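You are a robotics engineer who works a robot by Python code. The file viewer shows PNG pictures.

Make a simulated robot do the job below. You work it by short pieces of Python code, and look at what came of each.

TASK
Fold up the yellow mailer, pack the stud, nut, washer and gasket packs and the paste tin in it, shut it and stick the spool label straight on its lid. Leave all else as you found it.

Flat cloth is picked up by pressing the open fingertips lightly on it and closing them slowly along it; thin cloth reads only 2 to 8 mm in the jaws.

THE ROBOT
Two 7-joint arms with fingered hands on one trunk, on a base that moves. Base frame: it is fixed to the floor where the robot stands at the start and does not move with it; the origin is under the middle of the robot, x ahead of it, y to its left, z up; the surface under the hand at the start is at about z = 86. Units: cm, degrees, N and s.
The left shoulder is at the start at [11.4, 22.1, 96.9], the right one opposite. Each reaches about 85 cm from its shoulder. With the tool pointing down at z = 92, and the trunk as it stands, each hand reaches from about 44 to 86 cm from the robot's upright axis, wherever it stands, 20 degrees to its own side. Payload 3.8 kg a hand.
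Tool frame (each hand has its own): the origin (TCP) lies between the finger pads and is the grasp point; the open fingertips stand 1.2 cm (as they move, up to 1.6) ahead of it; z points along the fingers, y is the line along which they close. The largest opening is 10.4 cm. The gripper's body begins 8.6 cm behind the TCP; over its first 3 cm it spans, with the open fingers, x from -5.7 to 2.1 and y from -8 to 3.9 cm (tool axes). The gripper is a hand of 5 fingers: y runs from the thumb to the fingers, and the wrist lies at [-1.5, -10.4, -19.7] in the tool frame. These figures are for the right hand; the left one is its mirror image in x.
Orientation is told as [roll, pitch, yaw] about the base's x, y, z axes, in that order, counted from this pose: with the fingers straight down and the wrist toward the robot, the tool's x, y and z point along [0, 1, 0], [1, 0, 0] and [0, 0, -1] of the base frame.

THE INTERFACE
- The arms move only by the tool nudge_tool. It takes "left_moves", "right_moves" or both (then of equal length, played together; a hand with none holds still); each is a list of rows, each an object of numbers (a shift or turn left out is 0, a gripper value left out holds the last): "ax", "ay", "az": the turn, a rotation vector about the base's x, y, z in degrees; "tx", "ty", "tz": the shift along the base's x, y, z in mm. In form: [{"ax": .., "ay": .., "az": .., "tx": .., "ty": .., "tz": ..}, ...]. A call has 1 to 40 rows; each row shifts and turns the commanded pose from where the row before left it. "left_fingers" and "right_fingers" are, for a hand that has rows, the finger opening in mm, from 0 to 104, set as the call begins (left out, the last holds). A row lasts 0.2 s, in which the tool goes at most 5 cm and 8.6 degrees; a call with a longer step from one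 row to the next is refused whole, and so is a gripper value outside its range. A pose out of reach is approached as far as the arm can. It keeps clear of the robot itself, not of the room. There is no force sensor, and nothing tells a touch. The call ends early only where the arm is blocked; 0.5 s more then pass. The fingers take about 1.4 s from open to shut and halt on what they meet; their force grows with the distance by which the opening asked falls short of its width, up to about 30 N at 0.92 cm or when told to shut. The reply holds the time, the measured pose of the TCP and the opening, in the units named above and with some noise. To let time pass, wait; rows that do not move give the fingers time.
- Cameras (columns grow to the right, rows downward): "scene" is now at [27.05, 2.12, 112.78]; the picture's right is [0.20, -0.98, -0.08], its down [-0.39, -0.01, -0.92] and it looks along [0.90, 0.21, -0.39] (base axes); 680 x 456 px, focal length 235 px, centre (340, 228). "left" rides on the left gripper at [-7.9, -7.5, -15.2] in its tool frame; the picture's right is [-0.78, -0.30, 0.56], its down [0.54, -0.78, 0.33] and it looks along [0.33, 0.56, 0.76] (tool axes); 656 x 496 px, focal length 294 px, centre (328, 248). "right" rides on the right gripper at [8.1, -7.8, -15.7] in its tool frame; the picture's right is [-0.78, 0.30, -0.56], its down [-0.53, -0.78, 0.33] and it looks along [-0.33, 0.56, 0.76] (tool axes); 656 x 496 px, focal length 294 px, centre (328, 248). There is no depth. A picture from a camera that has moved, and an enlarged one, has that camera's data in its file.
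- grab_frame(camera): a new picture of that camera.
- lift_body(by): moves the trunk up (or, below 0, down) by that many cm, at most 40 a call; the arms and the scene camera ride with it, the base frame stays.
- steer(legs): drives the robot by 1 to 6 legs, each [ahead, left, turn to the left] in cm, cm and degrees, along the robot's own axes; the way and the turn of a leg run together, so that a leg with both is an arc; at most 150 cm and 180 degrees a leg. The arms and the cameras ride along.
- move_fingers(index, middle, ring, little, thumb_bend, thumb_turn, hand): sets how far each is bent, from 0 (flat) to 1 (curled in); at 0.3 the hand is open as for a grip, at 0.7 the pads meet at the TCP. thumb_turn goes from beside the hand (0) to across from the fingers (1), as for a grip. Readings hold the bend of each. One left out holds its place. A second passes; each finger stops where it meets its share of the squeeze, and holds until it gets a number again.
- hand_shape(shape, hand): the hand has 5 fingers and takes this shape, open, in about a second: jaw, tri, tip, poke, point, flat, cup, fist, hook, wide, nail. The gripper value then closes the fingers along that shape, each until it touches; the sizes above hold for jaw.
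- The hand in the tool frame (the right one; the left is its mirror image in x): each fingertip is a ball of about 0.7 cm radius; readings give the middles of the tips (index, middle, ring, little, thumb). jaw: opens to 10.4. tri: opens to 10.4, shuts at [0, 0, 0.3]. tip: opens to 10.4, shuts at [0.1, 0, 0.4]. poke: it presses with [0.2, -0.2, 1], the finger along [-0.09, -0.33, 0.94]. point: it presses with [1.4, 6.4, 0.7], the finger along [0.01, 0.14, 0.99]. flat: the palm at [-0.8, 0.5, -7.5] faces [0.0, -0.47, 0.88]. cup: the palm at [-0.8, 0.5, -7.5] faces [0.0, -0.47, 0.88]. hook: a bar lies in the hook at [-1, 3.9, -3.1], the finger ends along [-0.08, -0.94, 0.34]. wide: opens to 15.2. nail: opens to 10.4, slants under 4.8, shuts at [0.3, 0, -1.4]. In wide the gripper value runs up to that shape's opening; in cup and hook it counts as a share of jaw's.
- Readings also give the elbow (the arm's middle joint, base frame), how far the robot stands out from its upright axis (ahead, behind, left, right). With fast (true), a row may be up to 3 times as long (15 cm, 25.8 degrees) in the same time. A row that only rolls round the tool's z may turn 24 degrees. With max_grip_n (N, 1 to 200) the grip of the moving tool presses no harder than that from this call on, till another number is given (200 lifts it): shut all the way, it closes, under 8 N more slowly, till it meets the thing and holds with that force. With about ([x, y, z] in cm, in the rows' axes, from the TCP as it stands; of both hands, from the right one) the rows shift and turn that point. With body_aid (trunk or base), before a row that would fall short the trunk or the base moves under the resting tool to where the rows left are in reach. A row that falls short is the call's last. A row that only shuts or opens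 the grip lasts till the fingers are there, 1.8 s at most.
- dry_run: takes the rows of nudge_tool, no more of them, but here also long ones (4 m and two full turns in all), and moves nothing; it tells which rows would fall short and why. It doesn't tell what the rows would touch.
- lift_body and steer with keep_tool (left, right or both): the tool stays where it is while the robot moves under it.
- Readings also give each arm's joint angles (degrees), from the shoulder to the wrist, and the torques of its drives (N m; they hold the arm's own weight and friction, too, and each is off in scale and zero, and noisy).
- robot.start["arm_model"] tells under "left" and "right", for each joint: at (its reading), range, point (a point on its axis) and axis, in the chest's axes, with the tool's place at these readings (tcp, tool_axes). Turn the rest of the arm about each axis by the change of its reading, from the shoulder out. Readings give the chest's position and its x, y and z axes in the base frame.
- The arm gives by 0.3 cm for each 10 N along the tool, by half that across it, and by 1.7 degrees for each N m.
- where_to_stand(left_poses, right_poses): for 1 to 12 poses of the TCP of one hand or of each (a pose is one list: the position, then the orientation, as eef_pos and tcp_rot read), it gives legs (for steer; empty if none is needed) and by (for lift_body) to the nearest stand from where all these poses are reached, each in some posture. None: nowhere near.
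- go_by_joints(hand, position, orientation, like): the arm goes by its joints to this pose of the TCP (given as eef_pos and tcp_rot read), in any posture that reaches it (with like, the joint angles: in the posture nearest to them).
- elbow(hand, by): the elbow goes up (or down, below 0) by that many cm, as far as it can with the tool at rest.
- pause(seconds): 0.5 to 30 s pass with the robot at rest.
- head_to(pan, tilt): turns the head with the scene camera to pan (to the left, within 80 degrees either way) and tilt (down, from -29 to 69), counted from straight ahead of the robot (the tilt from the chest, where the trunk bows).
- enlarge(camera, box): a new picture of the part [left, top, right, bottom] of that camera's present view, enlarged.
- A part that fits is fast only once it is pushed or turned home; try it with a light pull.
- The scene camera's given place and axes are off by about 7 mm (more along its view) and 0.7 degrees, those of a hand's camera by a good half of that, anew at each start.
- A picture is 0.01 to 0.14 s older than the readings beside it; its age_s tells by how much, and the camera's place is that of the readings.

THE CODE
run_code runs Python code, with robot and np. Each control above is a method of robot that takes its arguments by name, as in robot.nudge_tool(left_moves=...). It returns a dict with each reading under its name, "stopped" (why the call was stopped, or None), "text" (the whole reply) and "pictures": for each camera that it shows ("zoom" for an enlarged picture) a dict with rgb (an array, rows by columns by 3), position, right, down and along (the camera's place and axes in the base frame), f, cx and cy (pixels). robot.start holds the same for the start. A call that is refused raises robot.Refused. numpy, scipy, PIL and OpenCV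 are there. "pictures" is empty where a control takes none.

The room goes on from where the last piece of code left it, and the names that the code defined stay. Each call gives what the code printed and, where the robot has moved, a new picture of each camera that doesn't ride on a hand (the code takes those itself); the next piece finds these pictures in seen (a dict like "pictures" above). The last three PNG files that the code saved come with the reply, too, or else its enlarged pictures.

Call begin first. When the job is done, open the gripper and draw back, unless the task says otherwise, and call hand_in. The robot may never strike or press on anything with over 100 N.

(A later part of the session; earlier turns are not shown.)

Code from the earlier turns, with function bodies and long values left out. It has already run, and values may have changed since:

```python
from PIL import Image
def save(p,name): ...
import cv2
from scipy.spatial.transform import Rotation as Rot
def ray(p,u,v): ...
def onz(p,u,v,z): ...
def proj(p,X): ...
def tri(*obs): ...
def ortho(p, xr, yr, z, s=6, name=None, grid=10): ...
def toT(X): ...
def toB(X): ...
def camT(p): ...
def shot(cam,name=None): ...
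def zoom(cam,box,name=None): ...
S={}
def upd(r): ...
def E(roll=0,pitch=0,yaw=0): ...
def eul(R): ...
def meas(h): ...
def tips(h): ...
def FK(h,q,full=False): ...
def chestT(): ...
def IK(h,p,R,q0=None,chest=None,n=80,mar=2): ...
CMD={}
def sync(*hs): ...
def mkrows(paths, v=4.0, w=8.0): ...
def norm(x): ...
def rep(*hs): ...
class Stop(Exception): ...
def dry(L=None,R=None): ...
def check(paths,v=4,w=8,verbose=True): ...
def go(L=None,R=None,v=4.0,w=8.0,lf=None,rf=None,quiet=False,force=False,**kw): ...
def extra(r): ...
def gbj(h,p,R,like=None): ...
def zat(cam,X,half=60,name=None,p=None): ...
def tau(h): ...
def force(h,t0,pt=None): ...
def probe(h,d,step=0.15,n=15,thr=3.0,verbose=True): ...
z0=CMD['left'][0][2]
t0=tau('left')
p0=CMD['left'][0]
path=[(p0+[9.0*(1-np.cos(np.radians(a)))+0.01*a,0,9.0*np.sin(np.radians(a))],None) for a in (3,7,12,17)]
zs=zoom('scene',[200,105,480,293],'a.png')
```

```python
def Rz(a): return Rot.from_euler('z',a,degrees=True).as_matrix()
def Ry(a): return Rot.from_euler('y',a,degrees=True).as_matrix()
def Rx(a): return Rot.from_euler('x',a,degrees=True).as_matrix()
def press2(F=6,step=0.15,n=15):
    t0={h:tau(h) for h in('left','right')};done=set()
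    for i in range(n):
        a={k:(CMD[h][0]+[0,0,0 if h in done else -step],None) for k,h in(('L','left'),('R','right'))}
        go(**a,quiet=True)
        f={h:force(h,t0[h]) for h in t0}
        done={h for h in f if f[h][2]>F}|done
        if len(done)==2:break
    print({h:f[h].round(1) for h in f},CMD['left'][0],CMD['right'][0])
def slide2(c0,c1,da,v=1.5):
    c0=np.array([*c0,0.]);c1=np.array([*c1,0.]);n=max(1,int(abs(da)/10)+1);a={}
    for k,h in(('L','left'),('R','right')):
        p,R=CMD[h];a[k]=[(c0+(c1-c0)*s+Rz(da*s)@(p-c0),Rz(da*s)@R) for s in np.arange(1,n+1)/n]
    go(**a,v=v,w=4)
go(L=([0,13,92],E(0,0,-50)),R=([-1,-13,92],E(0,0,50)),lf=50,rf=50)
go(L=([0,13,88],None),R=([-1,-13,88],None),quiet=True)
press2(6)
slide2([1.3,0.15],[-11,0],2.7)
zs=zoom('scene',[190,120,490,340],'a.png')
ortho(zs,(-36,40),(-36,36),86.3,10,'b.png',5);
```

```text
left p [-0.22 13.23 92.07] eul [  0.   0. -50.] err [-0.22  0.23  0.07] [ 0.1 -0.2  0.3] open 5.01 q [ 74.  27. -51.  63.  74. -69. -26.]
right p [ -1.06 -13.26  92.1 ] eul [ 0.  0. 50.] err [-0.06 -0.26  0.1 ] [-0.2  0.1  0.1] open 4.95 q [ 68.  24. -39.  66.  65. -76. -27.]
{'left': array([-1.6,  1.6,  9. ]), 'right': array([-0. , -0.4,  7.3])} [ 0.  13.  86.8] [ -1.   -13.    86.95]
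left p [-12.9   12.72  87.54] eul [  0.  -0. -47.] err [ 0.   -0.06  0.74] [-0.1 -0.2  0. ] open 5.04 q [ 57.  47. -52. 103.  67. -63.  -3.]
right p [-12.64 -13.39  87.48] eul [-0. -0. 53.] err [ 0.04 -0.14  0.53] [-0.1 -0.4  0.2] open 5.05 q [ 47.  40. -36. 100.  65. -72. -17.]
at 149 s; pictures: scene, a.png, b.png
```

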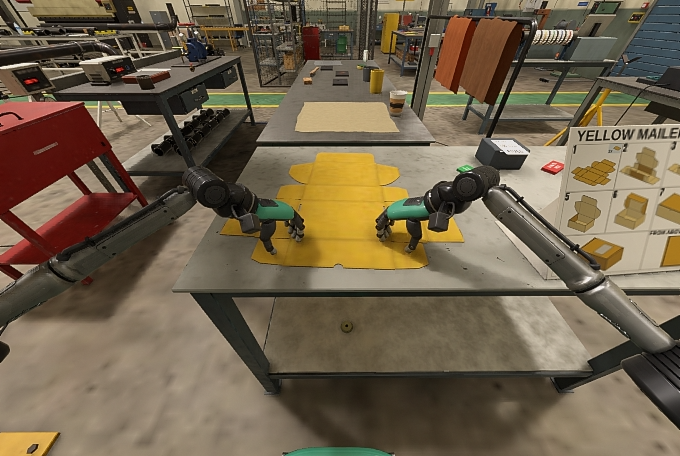

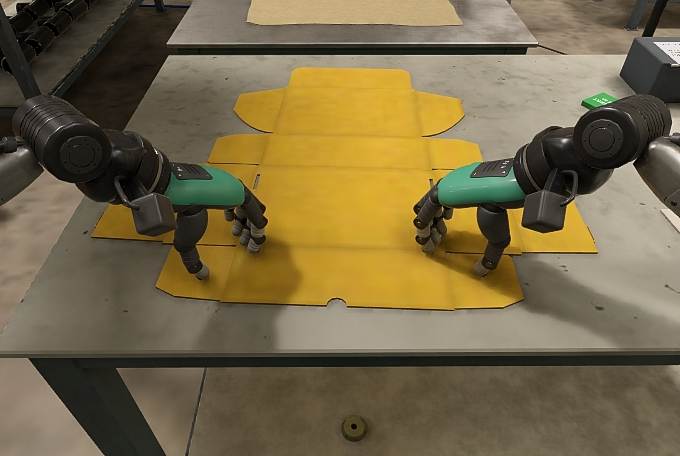

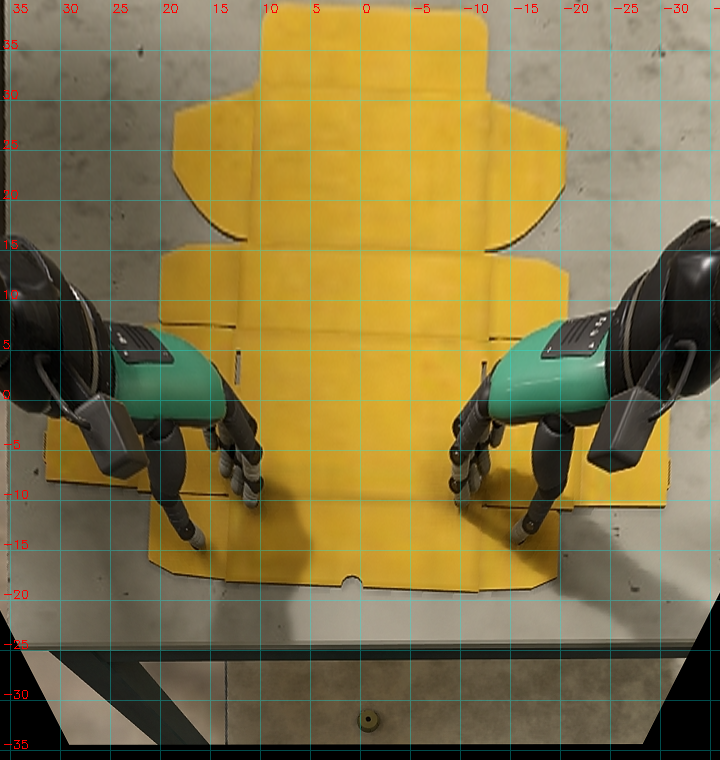

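```python
go(L=(CMD['left'][0]+[0,0,5],None),R=(CMD['right'][0]+[0,0,5],None),quiet=True)
print('sheet TL',tri((zoom('scene',[500,100,680,221]),*((np.array([575,128])-[500,100])*680/180)),(shot('right'),0,0))[0] if 0 else '')
go(L=([3.8,25.5,92],E(0,8,0)),R=([1.4,-25.5,92],E(0,8,0)),lf=104,rf=104)
print(tips('left'),tips('right'),toT(S['right_elbow']))
go(L=([3.8,25.5,88.5],None),R=([1.4,-25.5,88.5],None),quiet=True)
press2(1.5,0.12)
print(tips('left'),tips('right'))
shot('left','a.png');shot('right','b.png');
```

```text
sheet TL 
left p [ 3.67 25.48 92.04] eul [0. 8. 0.] err [-0.13 -0.02  0.04] [-0.   0.2  0.4] open 9.69 q [ 79.  28. -52.  53.  51. -74.  18.]
right p [  1.27 -25.68  92.32] eul [0. 8. 0.] err [-0.13 -0.18  0.32] [0.1 0.  0.2] open 9.63 q [ 70.  29. -38.  64.  42. -80.  16.]
[[ 9.3  24.91 90.94]
 [ 9.43 26.59 90.82]
 [ 9.57 28.3  91.08]
 [ 9.6  29.75 93.12]
 [-2.27 25.39 92.79]] [[  7.02 -25.08  91.21]
 [  7.04 -26.74  91.04]
 [  7.12 -28.34  91.5 ]
 [  7.25 -29.96  93.43]
 [ -4.71 -25.74  92.94]] [-37.2  -34.47 104.91]
{'left': array([0.6, 0.1, 1.5]), 'right': array([ 0.7, -0.7,  2.7])} [ 3.8  25.5  87.78] [  1.4  -25.5   87.66]
[[ 9.31 25.07 86.93]
 [ 9.44 26.75 86.82]
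 [ 9.58 28.46 87.08]
 [ 9.6  29.91 89.13]
 [-2.27 25.55 88.72]] [[  6.97 -25.01  86.86]
 [  7.19 -26.72  86.84]
 [  7.04 -28.27  87.16]
 [  7.14 -29.89  89.08]
 [ -4.78 -25.59  88.48]]
at 158 s; pictures: scene, a.png, b.png
```

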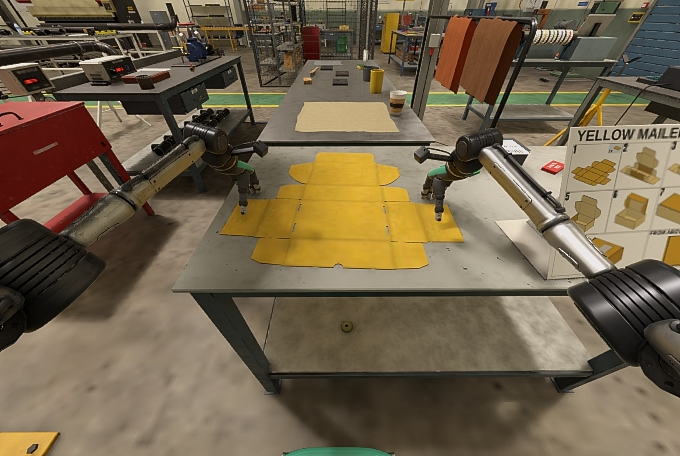

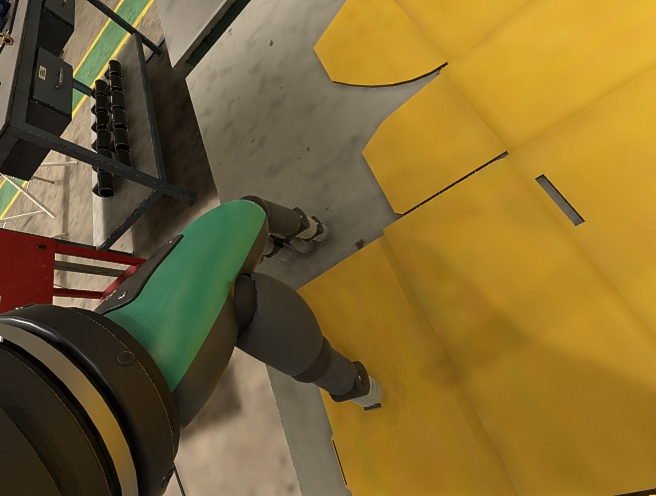

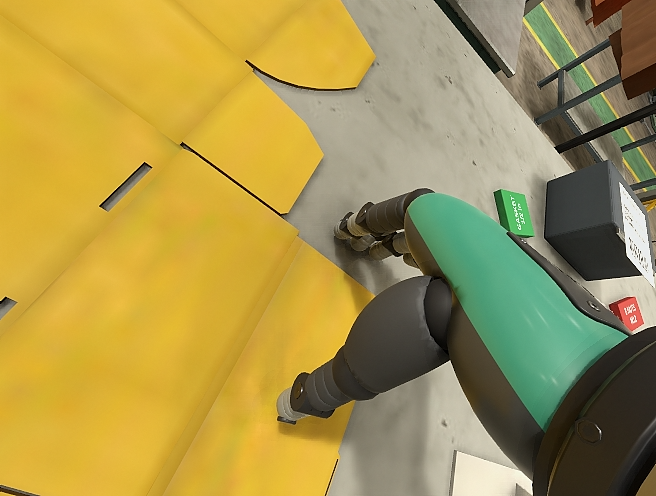

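```python
go(L=([-8.1,25.5,87.82],None),R=([-8.1,-25.5,87.72],None),v=1.2)
zs=zoom('scene',[190,130,490,350],'a.png')
ortho(zs,(-36,40),(-36,36),86.3,10,'b.png',5);
```

```text
left p [-8.19 25.68 88.09] eul [0. 8. 0.] err [-0.09  0.18  0.27] [ 0.2 -0.5  0.3] open 9.69 q [ 62.  51. -52.  95.  51. -76.  36.]
right p [ -8.5  -25.59  88.06] eul [ 0.  7. -0.] err [-0.4  -0.09  0.34] [ 0.1 -0.7 -0.2] open 9.63 q [ 50.  44. -35.  95.  43. -82.  29.]
at 162 s; pictures: scene, a.png, b.png
```

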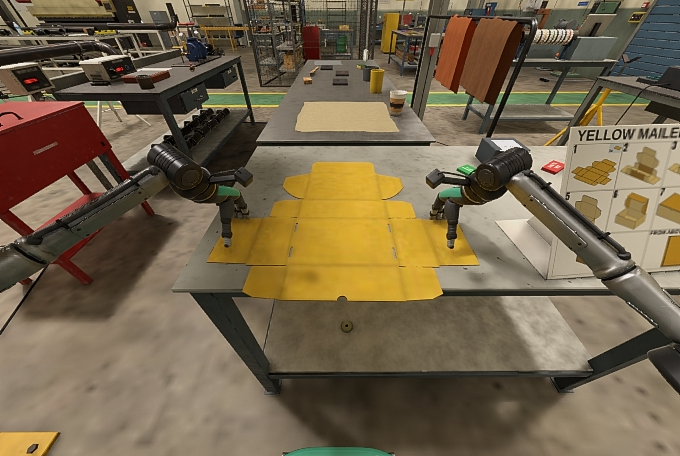

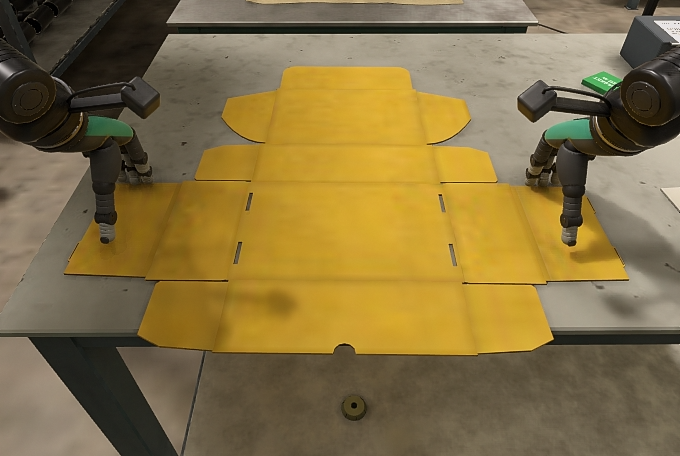

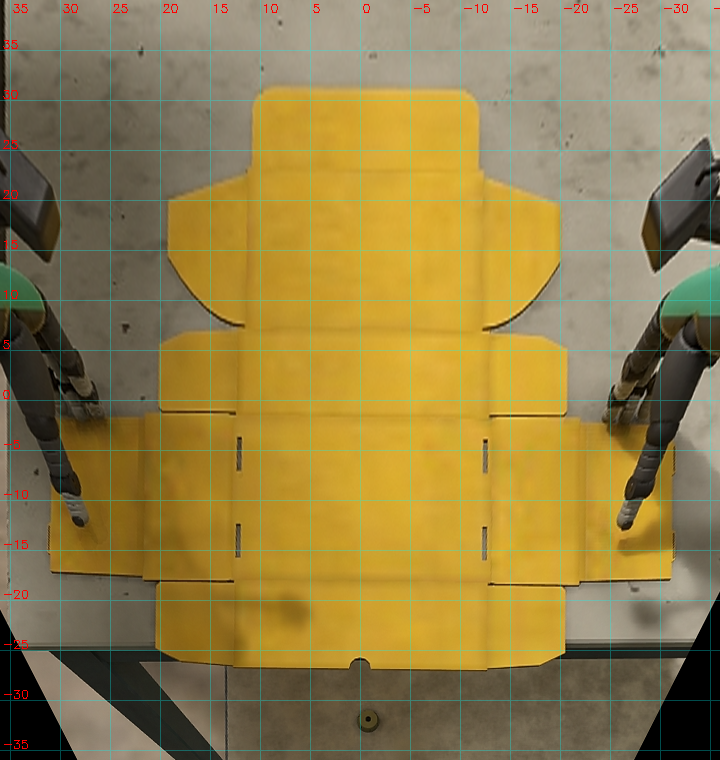

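```python
go(L=(CMD['left'][0]+[0,0,8],None),R=(CMD['right'][0]+[0,0,8],None),quiet=True)
go(L=([-22,12,96],E(0,0,0)),R=([-5,-5,92],E(0,0,75)),rf=70)
upd(robot.hand_shape(hand='left',shape='nail'));upd(robot.pause(seconds=0.8))
go(L=(None,None),lf=47,quiet=True);upd(robot.pause(seconds=0.7))
upd(robot.move_fingers(hand='left',index=1.0));upd(robot.pause(seconds=0.7));print(S['left_bend'],S['left_fingertips'])
go(R=([-5,-5,88],None),quiet=True)
probe('right',[0,0,-1],0.2,10,9)
shot('left','a.png');
```

```text
left p [-21.93  12.13  96.11] eul [ 0. -0.  0.] err [0.07 0.13 0.11] [ 0.  -0.2  0.2] open 9.7 q [ 63.  48. -54. 133.  42. -98.  66.]
right p [-5.32 -4.96 92.09] eul [ 0. -0. 75.] err [-0.32  0.04  0.09] [ 0.1 -0.   0.2] open 6.9 q [ 69.  17. -41.  64.  72. -82. -45.]
[0.97, 0.93, 0.95, 0.96, 0.39, 1.0] [[-0.53, -1.01, -5.17], [0.88, -0.42, -4.81], [2.5, -0.77, -5.47], [3.61, -0.86, -6.24], [-0.07, -3.05, -1.39]]
[-5.  -5.  87.8] [-5.25 -5.13 87.95] F [-0.  -0.4  0.5] tipz [87.59 87.55 87.69]
[-5.  -5.  87.6] [-5.17 -5.06 87.78] F [-0.4 -0.5  0.9] tipz [87.42 87.38 87.52]
[-5.  -5.  87.4] [-5.16 -5.01 87.47] F [ 0.1 -0.   0.1] tipz [87.11 87.07 87.21]
[-5.  -5.  87.2] [-5.14 -5.   87.42] F [-0.1 -0.3  2.7] tipz [87.06 87.02 87.15]
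[-5. -5. 87.] [-5.18 -4.98 87.47] F [ 0.4 -0.2  6.4] tipz [87.13 87.09 87.19]
[-5.  -5.  86.8] [-5.21 -4.93 87.51] F [ 0.2  0.  10.6] tipz [87.17 87.14 87.13]
at 178 s; pictures: scene, a.png
```

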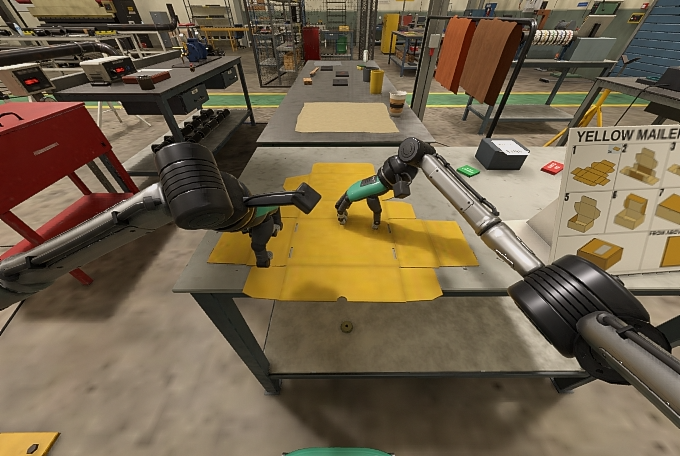

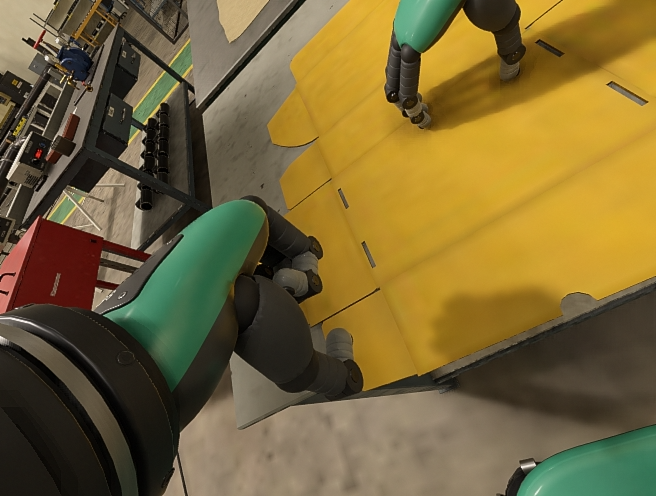

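```python
def tp(local,world,R): return (np.asarray(world,float)-R@np.asarray(local,float),R)
BX=dict(c=np.array([-9.85,-0.1]),a=-0.6)
def bw(x,y,z): return np.r_[BX['c'],0]+Rz(BX['a'])@np.array([x,y,z],float)
TL=np.array(S['left_fingertips'][4])
def frontarc(th,y=8,rho=7.5,off=0.85):
    t=np.radians(th);return bw(-8.3-rho*np.cos(t)-off*np.sin(t),y,86.15+rho*np.sin(t)-off*np.cos(t))
R1=E(0,-22,0)
go(L=[tp(TL,bw(-19.3,8,92),R1),tp(TL,bw(-19.3,8,85.0),R1),tp(TL,bw(-16.3,8,85.0),R1)],v=2)
print(tips('left')[4]);zat('left',tips('left')[4],130,'a.png')
t0=tau('left')
for th,rho in[(10,7.9),(25,7.6),(45,7.4)]:
    go(L=tp(TL,frontarc(th,rho=rho),R1),v=1,quiet=True);print(th,tips('left')[4],force('left',t0).round(1))
shot('left','b.png');
```

```text
DRY: left hand would fall short: row 4 (row 4: joint 4 at its end (1 is at the shoulder); short by 1.5 cm and 5.0 degrees; another posture of the arm reaches the last pose; with body_aid the robot looks for a place from which the rows are in reach)
left fingertips at the last pose, as now bent (base frame): [[38.3, 74.0, 90.1], [38.7, 75.6, 89.2], [38.0, 77.1, 89.8], [37.5, 78.2, 90.4], [37.5, 74.5, 85.1]]
Traceback (most recent call last):
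  File "code30", line 9, in <module>
    go(L=[tp(TL,bw(-19.3,8,92),R1),tp(TL,bw(-19.3,8,85.0),R1),tp(TL,bw(-16.3,8,85.0),R1)],v=2)
    ~~^^^^^^^^^^^^^^^^^^^^^^^^^^^^^^^^^^^^^^^^^^^^^^^^^^^^^^^^^^^^^^^^^^^^^^^^^^^^^^^^^^^^^^^^
  File "code13", line 27, in go
    print('DRY:',d['text']);raise Stop()
                            ^^^^^^^^^^^^
Stop
at 178 s; pictures: scene
```

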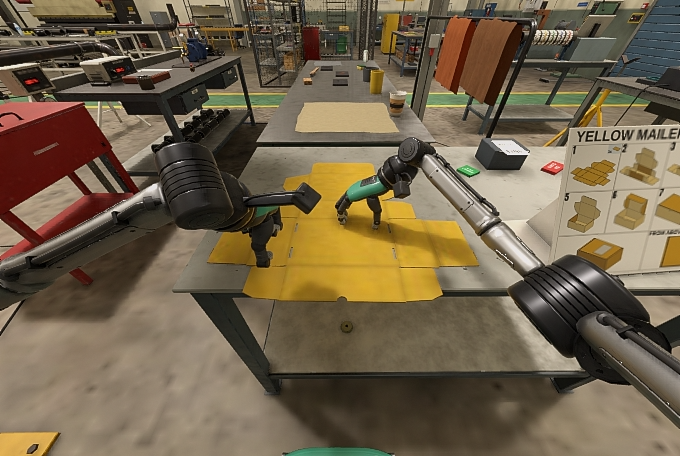

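```python
r=upd(robot.lift_body(by=6,keep_tool='both'));print(extra(r),r['stopped']);rep();print(chestT()[0])
sync('left')
R1=E(0,-22,-10)
go(L=[tp(TL,bw(-19.0,8,91),R1),tp(TL,bw(-19.0,8,85.0),R1),tp(TL,bw(-16.3,8,85.0),R1)],v=2)
print(tips('left')[4]);zat('left',tips('left')[4],130,'a.png')
t0=tau('left')
for th,rho in[(10,7.9),(25,7.6),(45,7.4)]:
    go(L=tp(TL,frontarc(th,rho=rho),R1),v=1,quiet=True);print(th,tips('left')[4],force('left',t0).round(1))
shot('left','b.png');
```

```text
[] None
left p [-22.01  12.11  96.07] eul [ 0. -0.  0.] err [-0.01  0.11  0.07] [ 0.  -0.2  0.2] open 3.57 q [ 56.  49. -61. 128.  35. -89.  67.]
right p [-5.11 -4.87 87.48] eul [-0. -0. 75.] err [-0.11  0.13  0.68] [ 0.1 -0.1  0.1] open 6.52 q [ 62.  12. -44.  48.  73. -71. -58.]
[-67.54   0.39 121.56]
left p [-22.69   7.7   84.72] eul [  0. -22. -10.] err [ 0.07  0.14 -0.13] [0.4 0.3 0.1] open 3.59 q [ 39.  49. -77. 124. -13. -65.  80.]
[-26.     8.2   84.89]
10 [-26.14   8.15  86.51] [ 0.3 -0.1 -1.8]
25 [-25.43   8.21  88.51] [-3.1  1.  -2. ]
45 [-24.22   8.44  90.67] [-4.7  2.  -2. ]
at 184 s; pictures: scene, a.png, b.png
```

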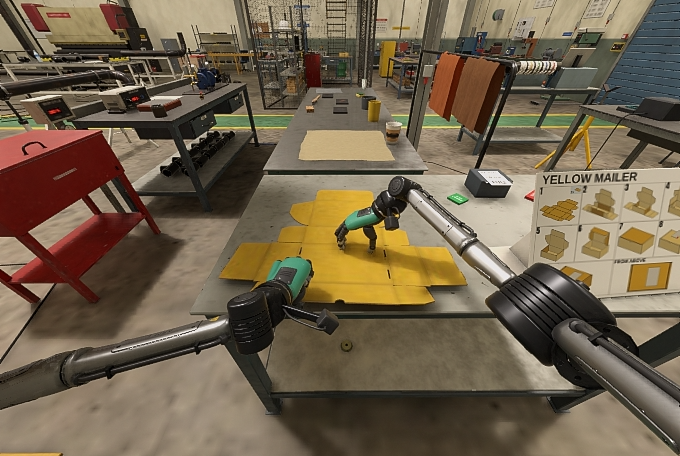

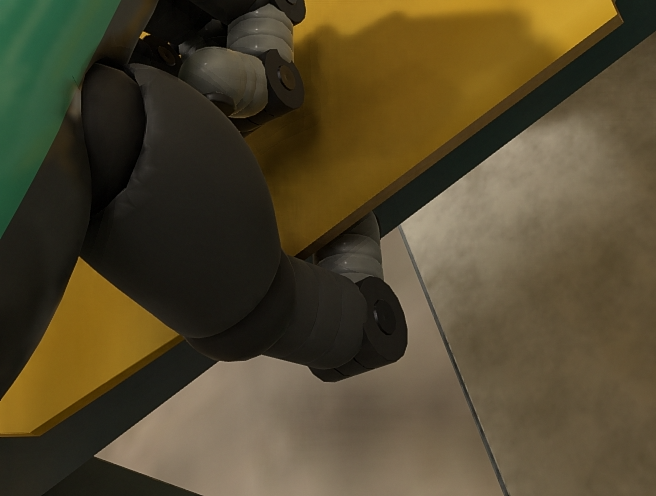

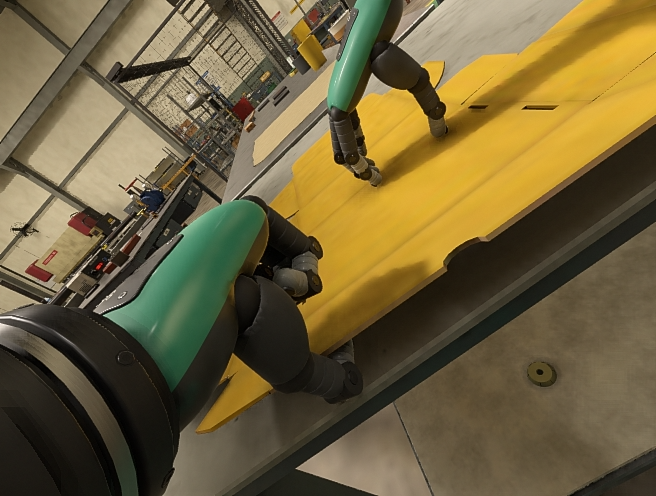

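```python
zs=zoom('scene',[200,170,490,364],'a.png')
pr=shot('right','b.png')
ortho(zs,(-36,40),(-36,36),86.3,10,'c.png',5);print(tips('right'))
```

```text
[[-4.63 -0.45 87.41]
 [-3.01 -0.87 87.5 ]
 [-1.53 -1.22 87.94]
 [ 0.05 -1.57 89.1 ]
 [-5.98 -8.53 87.67]]
at 184 s; pictures: a.png, b.png, c.png
```

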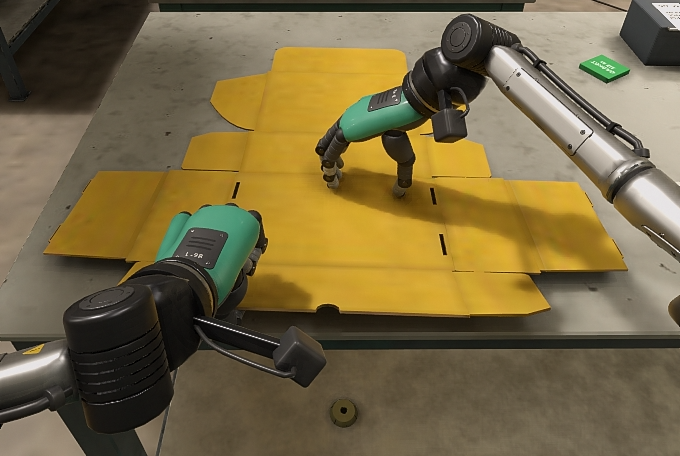

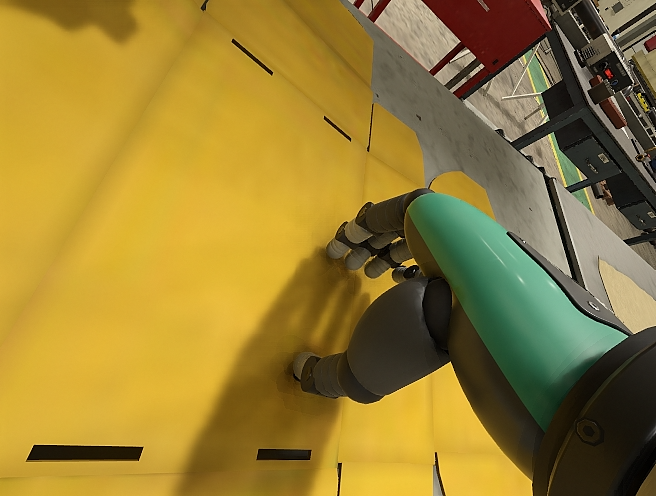

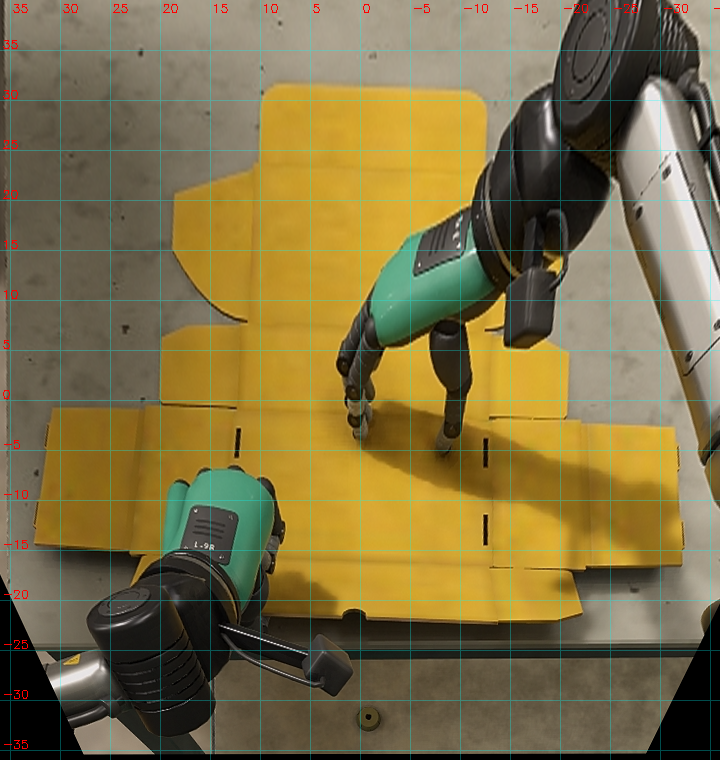

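```python
go(L=tp(TL,[-25.9,8,87.0],R1),v=1,quiet=True)
go(R=[([-5,-5,91],None),([-8.2,-1.5,91],E(0,0,85))],rf=104,quiet=True)
go(R=([-8.2,-1.5,88.2],None),quiet=True,v=1)
probe('right',[0,0,-1],0.25,12,17)
print(tips('right'))
zs=zoom('scene',[200,170,490,364],'a.png')
pl=shot('left','b.png')
ortho(zs,(-36,40),(-36,36),86.3,10,'c.png',5);
```

```text
[-8.2  -1.5  87.95] [-8.46 -1.55 88.05] F [ 0.8  0.5 -1.6] tipz [87.84 87.64 87.78]
[-8.2 -1.5 87.7] [-8.48 -1.69 87.81] F [ 0.4 -0.3 -0.2] tipz [87.59 87.39 87.55]
[-8.2  -1.5  87.45] [-8.52 -1.55 87.65] F [ 0.4 -0.4  1.8] tipz [87.45 87.25 87.37]
[-8.2 -1.5 87.2] [-8.37 -1.59 87.43] F [ 0.6 -0.7  4.4] tipz [87.27 87.07 87.11]
[-8.2  -1.5  86.95] [-8.3  -1.51 87.48] F [-0.3 -1.3  7. ] tipz [87.34 87.17 87.14]
[-8.2 -1.5 86.7] [-8.34 -1.59 87.32] F [ 0.1 -1.3  8.4] tipz [87.2  87.01 86.96]
[-8.2  -1.5  86.45] [-8.35 -1.55 87.35] F [-1.2 -2.  11.7] tipz [87.25 87.17 87.06]
[-8.2 -1.5 86.2] [-8.39 -1.56 87.3 ] F [-0.9 -2.6 15.2] tipz [87.25 87.01 86.96]
[-8.2  -1.5  85.95] [-8.37 -1.52 87.17] F [-1.7 -2.9 18.8] tipz [87.12 86.96 86.83]
[[-8.42  4.42 87.12]
 [-6.74  4.19 86.96]
 [-5.22  4.24 87.23]
 [-3.56  3.71 89.24]
 [-8.9  -7.53 86.83]]
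at 193 s; pictures: scene, a.png, b.png, c.png
```

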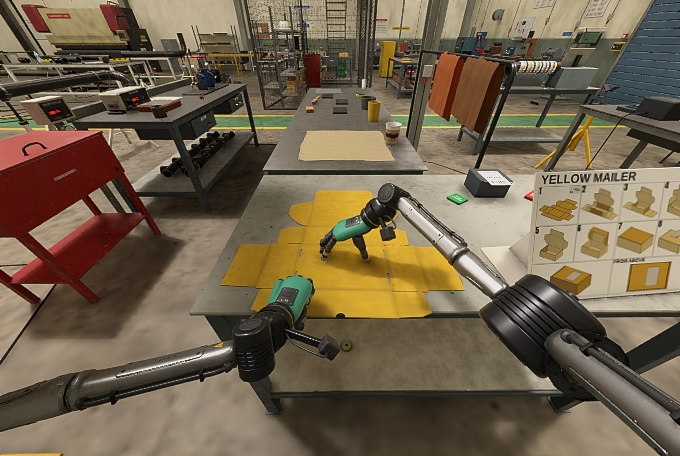

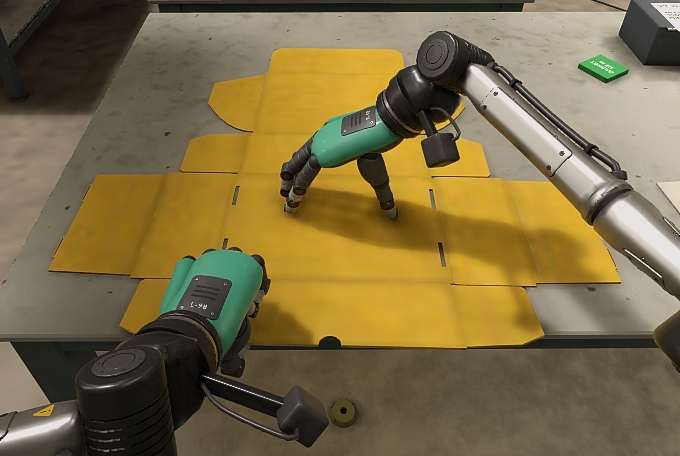

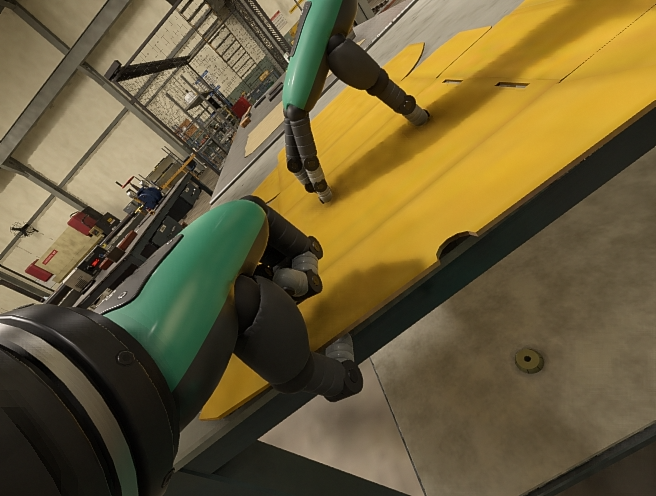

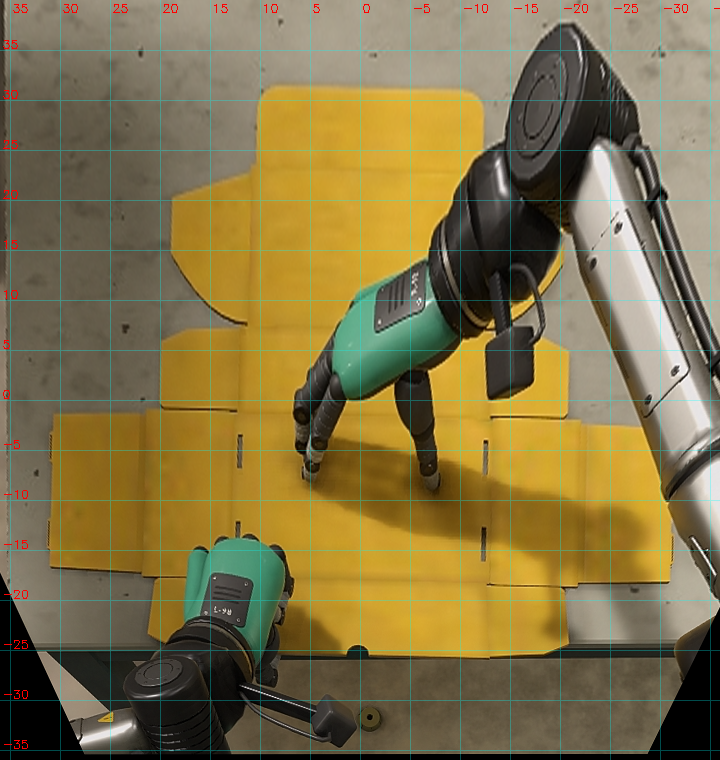

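```python
BX=dict(c=np.array([-9.8,-0.2]),a=-1.1)
R2=E(0,-22,-25)
go(L=[tp(TL,frontarc(15,y=7,rho=7.7),R1),tp(TL,frontarc(18,y=4.5,rho=7.6),R2)],v=1,w=4,quiet=True)
t0=tau('left')
for th,rho,pit in[(30,7.5,-22),(45,7.5,-20),(60,7.5,-15),(75,7.5,-10),(90,7.5,-5)]:
    go(L=tp(TL,frontarc(th,y=4.5,rho=rho),E(0,pit,-25)),v=1,quiet=True);F=force('left',t0);print(th,tips('left')[4],F.round(1),tips('right')[[0,1,4],2])
    if np.linalg.norm(F)>9:break
shot('left','b.png');shot('right','c.png');zs=zoom('scene',[200,170,490,364],'a.png')
```

```text
30 [-25.16   4.78  89.2 ] [-2.6  1.2 -0.3] [87.18 87.15 87.07]
45 [-24.41   4.72  90.88] [-3.2  0.8 -0.1] [87.19 87.05 87.  ]
60 [-23.04   4.57  92.  ] [-6.5  1.9  1.9] [87.03 87.01 86.9 ]
75 [-21.33   4.58  93.18] [-7.1  1.4  2. ] [87.08 86.92 86.84]
90 [-19.27   4.44  93.76] [-5.9 -0.2  0.8] [87.21 87.05 86.97]
at 200 s; pictures: scene, b.png, c.png, a.png
```

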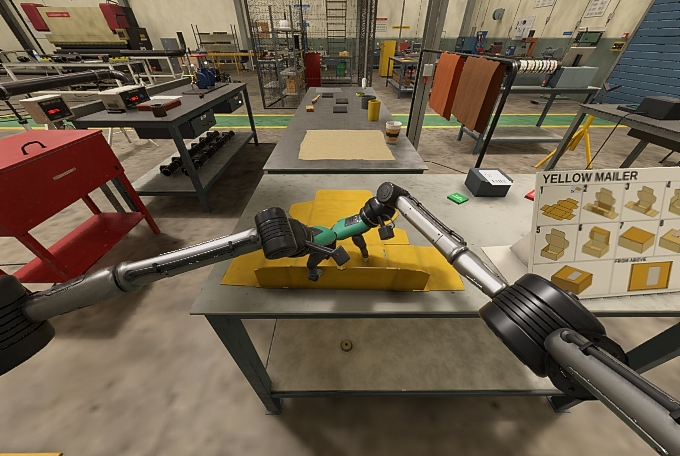

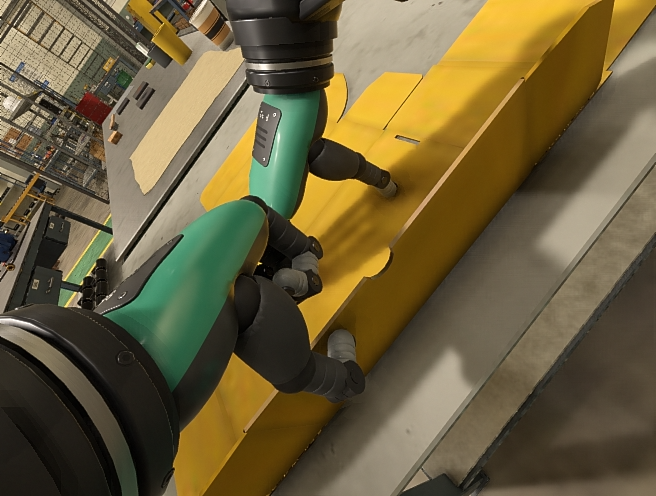

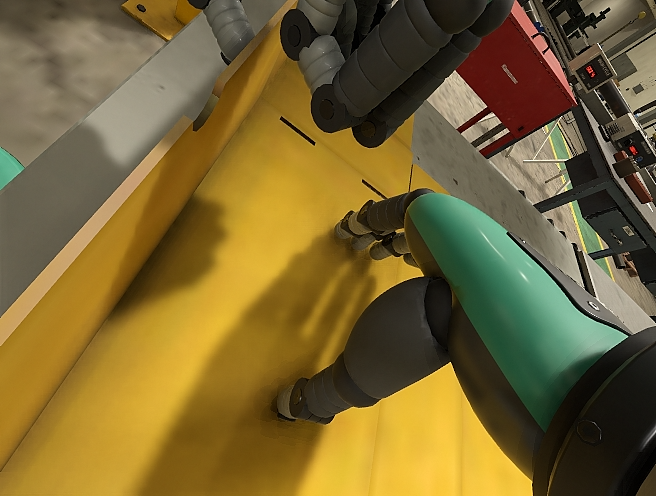

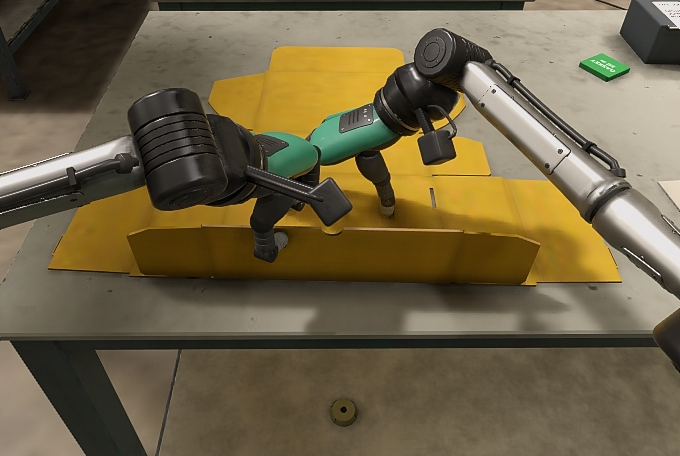

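```python
Z0=86.15
def T4(R=np.eye(3),t=(0,0,0)):
    M=np.eye(4);M[:3,:3]=R;M[:3,3]=t;return M
ANG=dict(F=0,B=0,FL=0,FR=0,BL=0,BR=0,SL=0,SR=0,IL=0,IR=0,LID=0,T=0,WL=0,WR=0)
def panels(A=None,bx=None):
    A={**ANG,**(A or {})};bx=bx or BX
    M0=T4(Rz(bx['a']),[*bx['c'],Z0])@bx.get('M',np.eye(4));P={}
    def add(n,M,pts): P[n]=(M,(np.c_[np.array(pts,float),np.zeros(len(pts)),np.ones(len(pts))]@M.T)[:,:3])
    add('base',M0,[(-8.3,-12.85),(8.3,-12.85),(8.3,12.85),(-8.3,12.85)])
    MF=M0@T4(Ry(A['F']),[-8.3,0,0]);add('F',MF,[(0,-12.5),(-8.7,-12.5),(-8.7,-1),(-7.7,0),(-8.7,1),(-8.7,12.5),(0,12.5)])
    MB=M0@T4(Ry(-A['B']),[8.3,0,0]);add('B',MB,[(0,-12.5),(8.6,-12.5),(8.6,12.5),(0,12.5)])
    ML=MB@T4(Ry(-A['LID']),[8.6,0,0]);add('LID',ML,[(0,-11.8),(16.1,-11.8),(16.1,11.8),(0,11.8)])
    MT=ML@T4(Ry(-A['T']),[16.1,0,0]);add('T',MT,[(0,-11.3),(6.8,-11.3),(8.1,-10),(8.1,10),(6.8,11.3),(0,11.3)])
    for s,k in((1,'L'),(-1,'R')):
        add('F'+k,MF@T4(Rx(s*A['F'+k]),[0,s*12.5,0]),[(-.2,0),(-.2,s*7.9),(-6.8,s*7.9),(-8.1,s*5.3),(-8.5,0)])
        add('B'+k,MB@T4(Rx(s*A['B'+k]),[0,s*12.5,0]),[(.2,0),(.2,s*7.9),(6.8,s*7.9),(8.1,s*5.3),(8.5,0)])
        add('W'+k,ML@T4(Rx(s*A['W'+k]),[0,s*11.8,0]),[(.3,0),(.8,s*2.3),(3,s*5),(7,s*7.7),(12.8,s*7.7),(15.5,0)])
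        MS=M0@T4(Rx(s*A['S'+k]),[0,s*12.85,0]);add('S'+k,MS,[(-8.25,0),(-8.25,s*8.8),(8.25,s*8.8),(8.25,0)])
        a1=A.get('J'+k,A['I'+k]/2)
        MJ=MS@T4(Rx(s*a1),[0,s*8.8,0]);MI=MJ@T4(Rx(s*(A['I'+k]-a1)),[0,s*.7,0]);add('I'+k,MI,[(-7.9,0),(-7.6,s*8.55),(7.6,s*8.55),(7.9,0)])
        for sx in(1,-1): add('slot%s%d'%(k,sx),M0,[(sx*2.7,s*12.05),(sx*6,s*12.05),(sx*6,s*12.5),(sx*2.7,s*12.5)])
    return P
def overlay(p,name,A=None,only=None,up=1,col=(0,0,255)):
    im=np.ascontiguousarray(p['rgb']).copy()
    if up!=1: im=cv2.resize(im,None,fx=up,fy=up,interpolation=cv2.INTER_CUBIC)
    for n,(M,pts) in panels(A).items():
        if only and n not in only: continue
        for a,b in zip(pts,np.roll(pts,-1,0)):
            if min((a-p['position'])@p['along'],(b-p['position'])@p['along'])<1: continue
            u=proj(p,[a,b])*up
            cv2.line(im,tuple((u[0]*16).astype(int).tolist()),tuple((u[1]*16).astype(int).tolist()),col,1,cv2.LINE_AA,4)
    Image.fromarray(im).save(name)
overlay(zs,'a.png',dict(F=90))
go(L=[tp(TL,frontarc(70,y=4.5),E(0,-10,-25)),tp(TL,frontarc(45,y=4.5),E(0,-20,-25)),tp(TL,frontarc(30,y=4.5,off=1.5),E(0,-20,-25))],v=1,quiet=True)
zs=zoom('scene',[200,170,490,364]);pr=shot('right')
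overlay(zs,'b.png',dict(F=60));overlay(pr,'c.png',dict(F=60))
```

```text
at 205 s; pictures: scene, a.png, b.png, c.png
```

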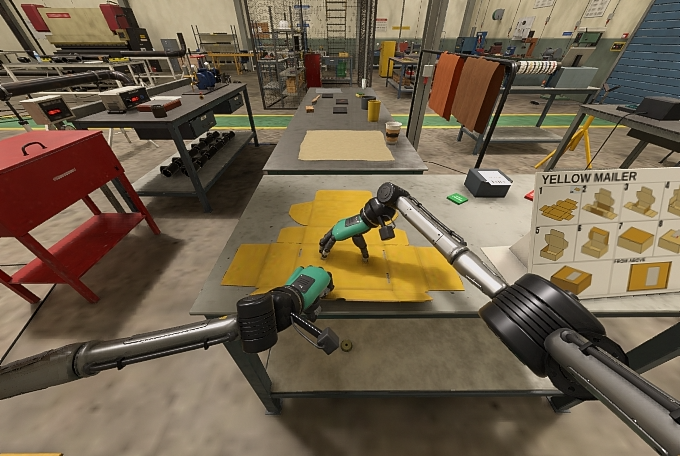

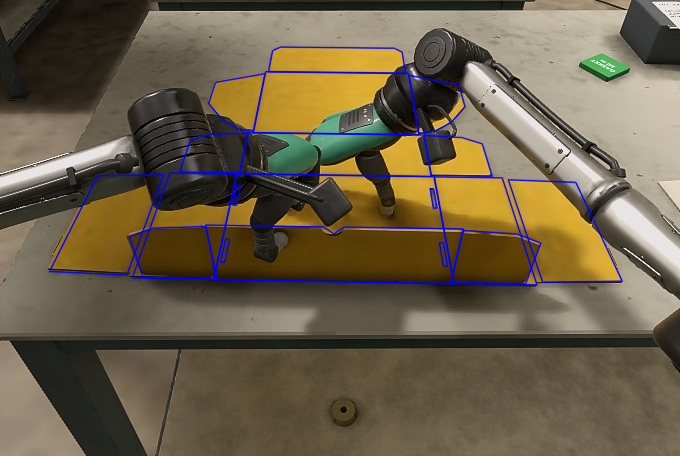

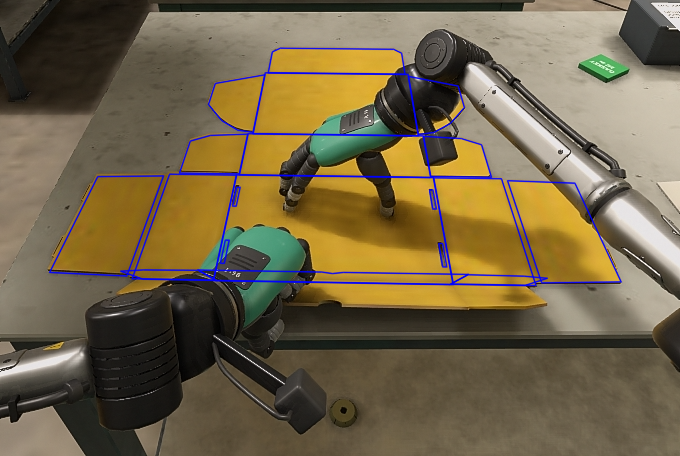

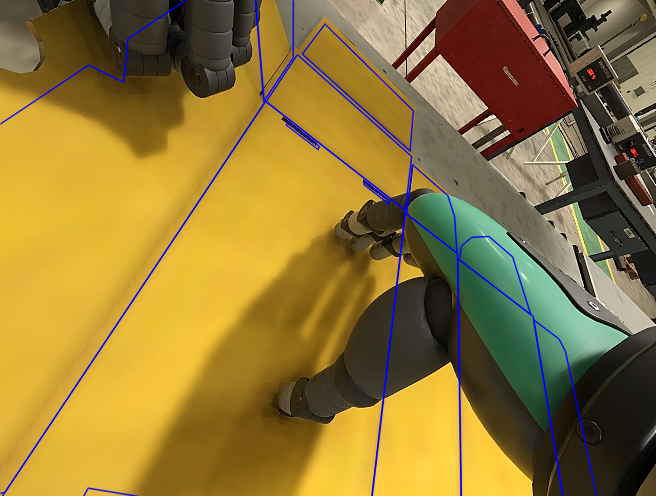

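```python
def fitang(p,key,panel,idx,uv,A=None,rng=(-20,200)):
    best=[]
    for a in np.arange(*rng,0.5):
        pts=panels({**(A or {}),key:a})[panel][1]
        best.append((np.linalg.norm(proj(p,pts[idx])-uv),a))
    e,a=min(best);return a,round(e,1)
print(fitang(zs,'F','F',1,(470,309)))
go(L=tp(TL,frontarc(15,y=4.5,rho=9.5,off=1.5),E(0,-30,-25)),v=1,quiet=True)
upd(robot.pause(seconds=2))
zs=zoom('scene',[200,170,490,364],'a.png');shot('left','b.png');
```

```text
(np.float64(39.5), np.float64(1.0))
at 210 s; pictures: scene, a.png, b.png
```

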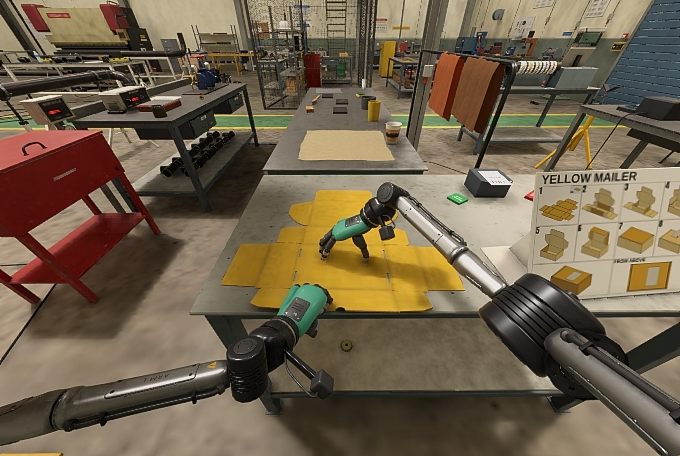

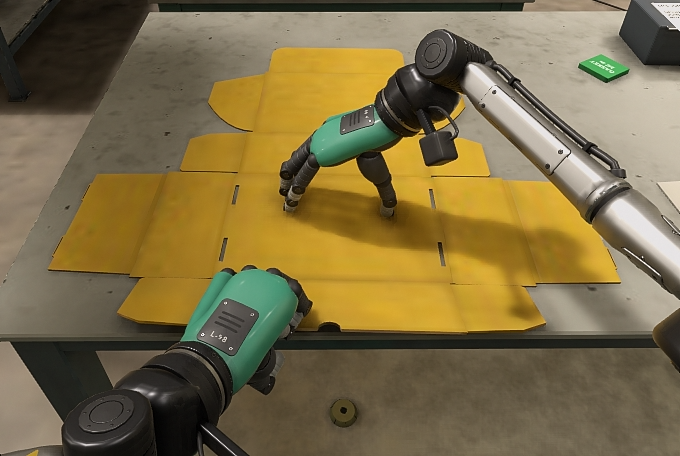

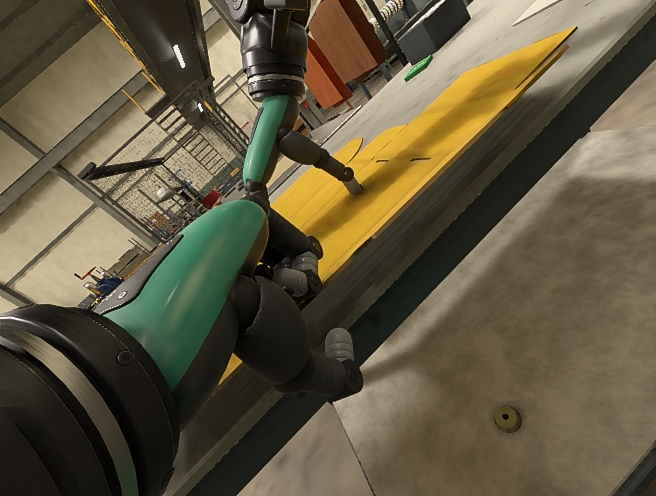

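```python
p0=CMD['left'][0]
go(L=[(p0+[-1,0,3],None),(p0+[-1,0,12],E(0,-10,-25)),(p0+[2,14,14],E(0,0,-25))],v=1.5,quiet=True)
zs=zoom('scene',[200,170,490,364],'a.png');shot('left','b.png');
```

```text
at 217 s; pictures: scene, a.png, b.png
```

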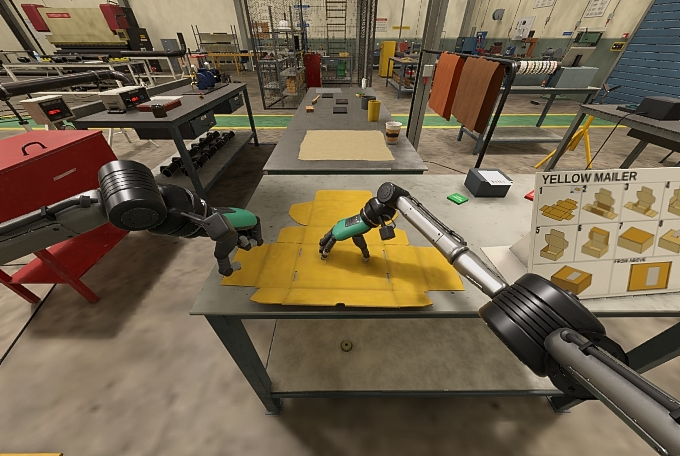

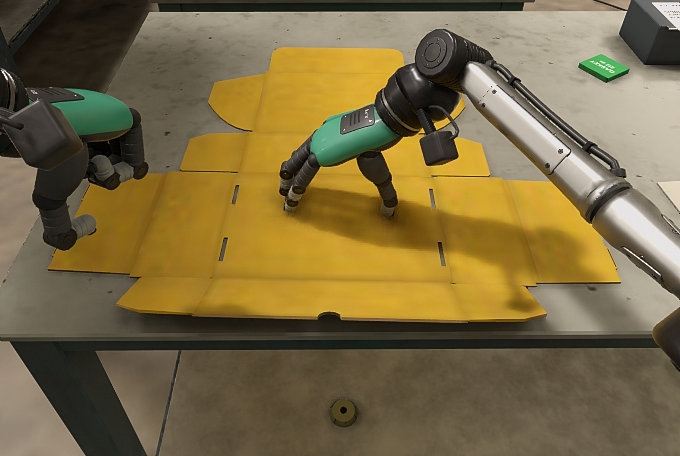

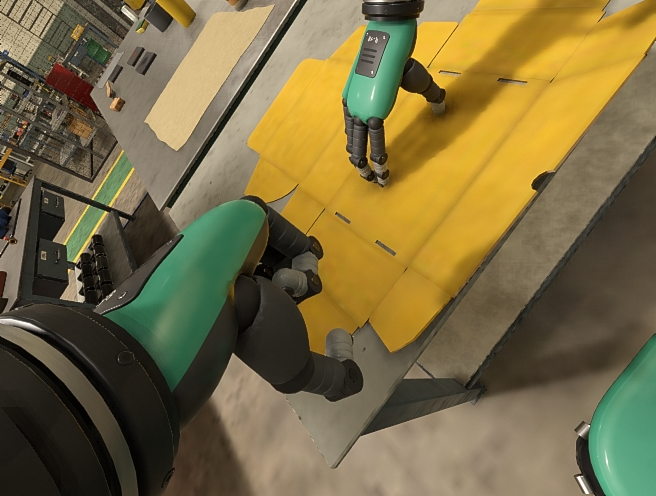

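```python
print(fitang(zs,'F','F',1,(468,322)))
R3=E(0,-30,-25)
go(L=[tp(TL,[-29.5,4.5,96],R3),tp(TL,[-28.8,4.5,88.2],R3),tp(TL,frontarc(24,y=4.5,rho=7.5),R3)],v=2,quiet=True)
t0=tau('left')
for th,rho,pit in[(45,7.5,-30),(60,7.5,-30),(80,7.5,-25),(100,7.5,-20)]:
    go(L=tp(TL,frontarc(th,y=4.5,rho=rho),E(0,pit,-25)),v=1,quiet=True);F=force('left',t0);print(th,tips('left')[4],F.round(1),tips('right')[[0,1,4],2])
    if np.linalg.norm(F)>9:break
z1=zoom('scene',[200,170,490,364],'a.png')
p0=CMD['left'][0]
go(L=[(p0+[-2,0,0.3],None),(p0+[-5,0,4],None),(p0+[-4,10,8],None)],v=1,quiet=True)
zs=zoom('scene',[200,170,490,364],'b.png');
```

```text
(np.float64(31.5), np.float64(0.8))
45 [-24.02   4.47  90.95] [-3.5  2.6  0.3] [87.19 87.08 87.01]
60 [-22.56   4.51  92.14] [-4.3  1.8 -0.2] [87.16 87.05 87.  ]
80 [-20.49   4.56  93.2 ] [-9.8  3.8 -0. ] [87.16 87.05 86.92]
at 229 s; pictures: scene, a.png, b.png
```

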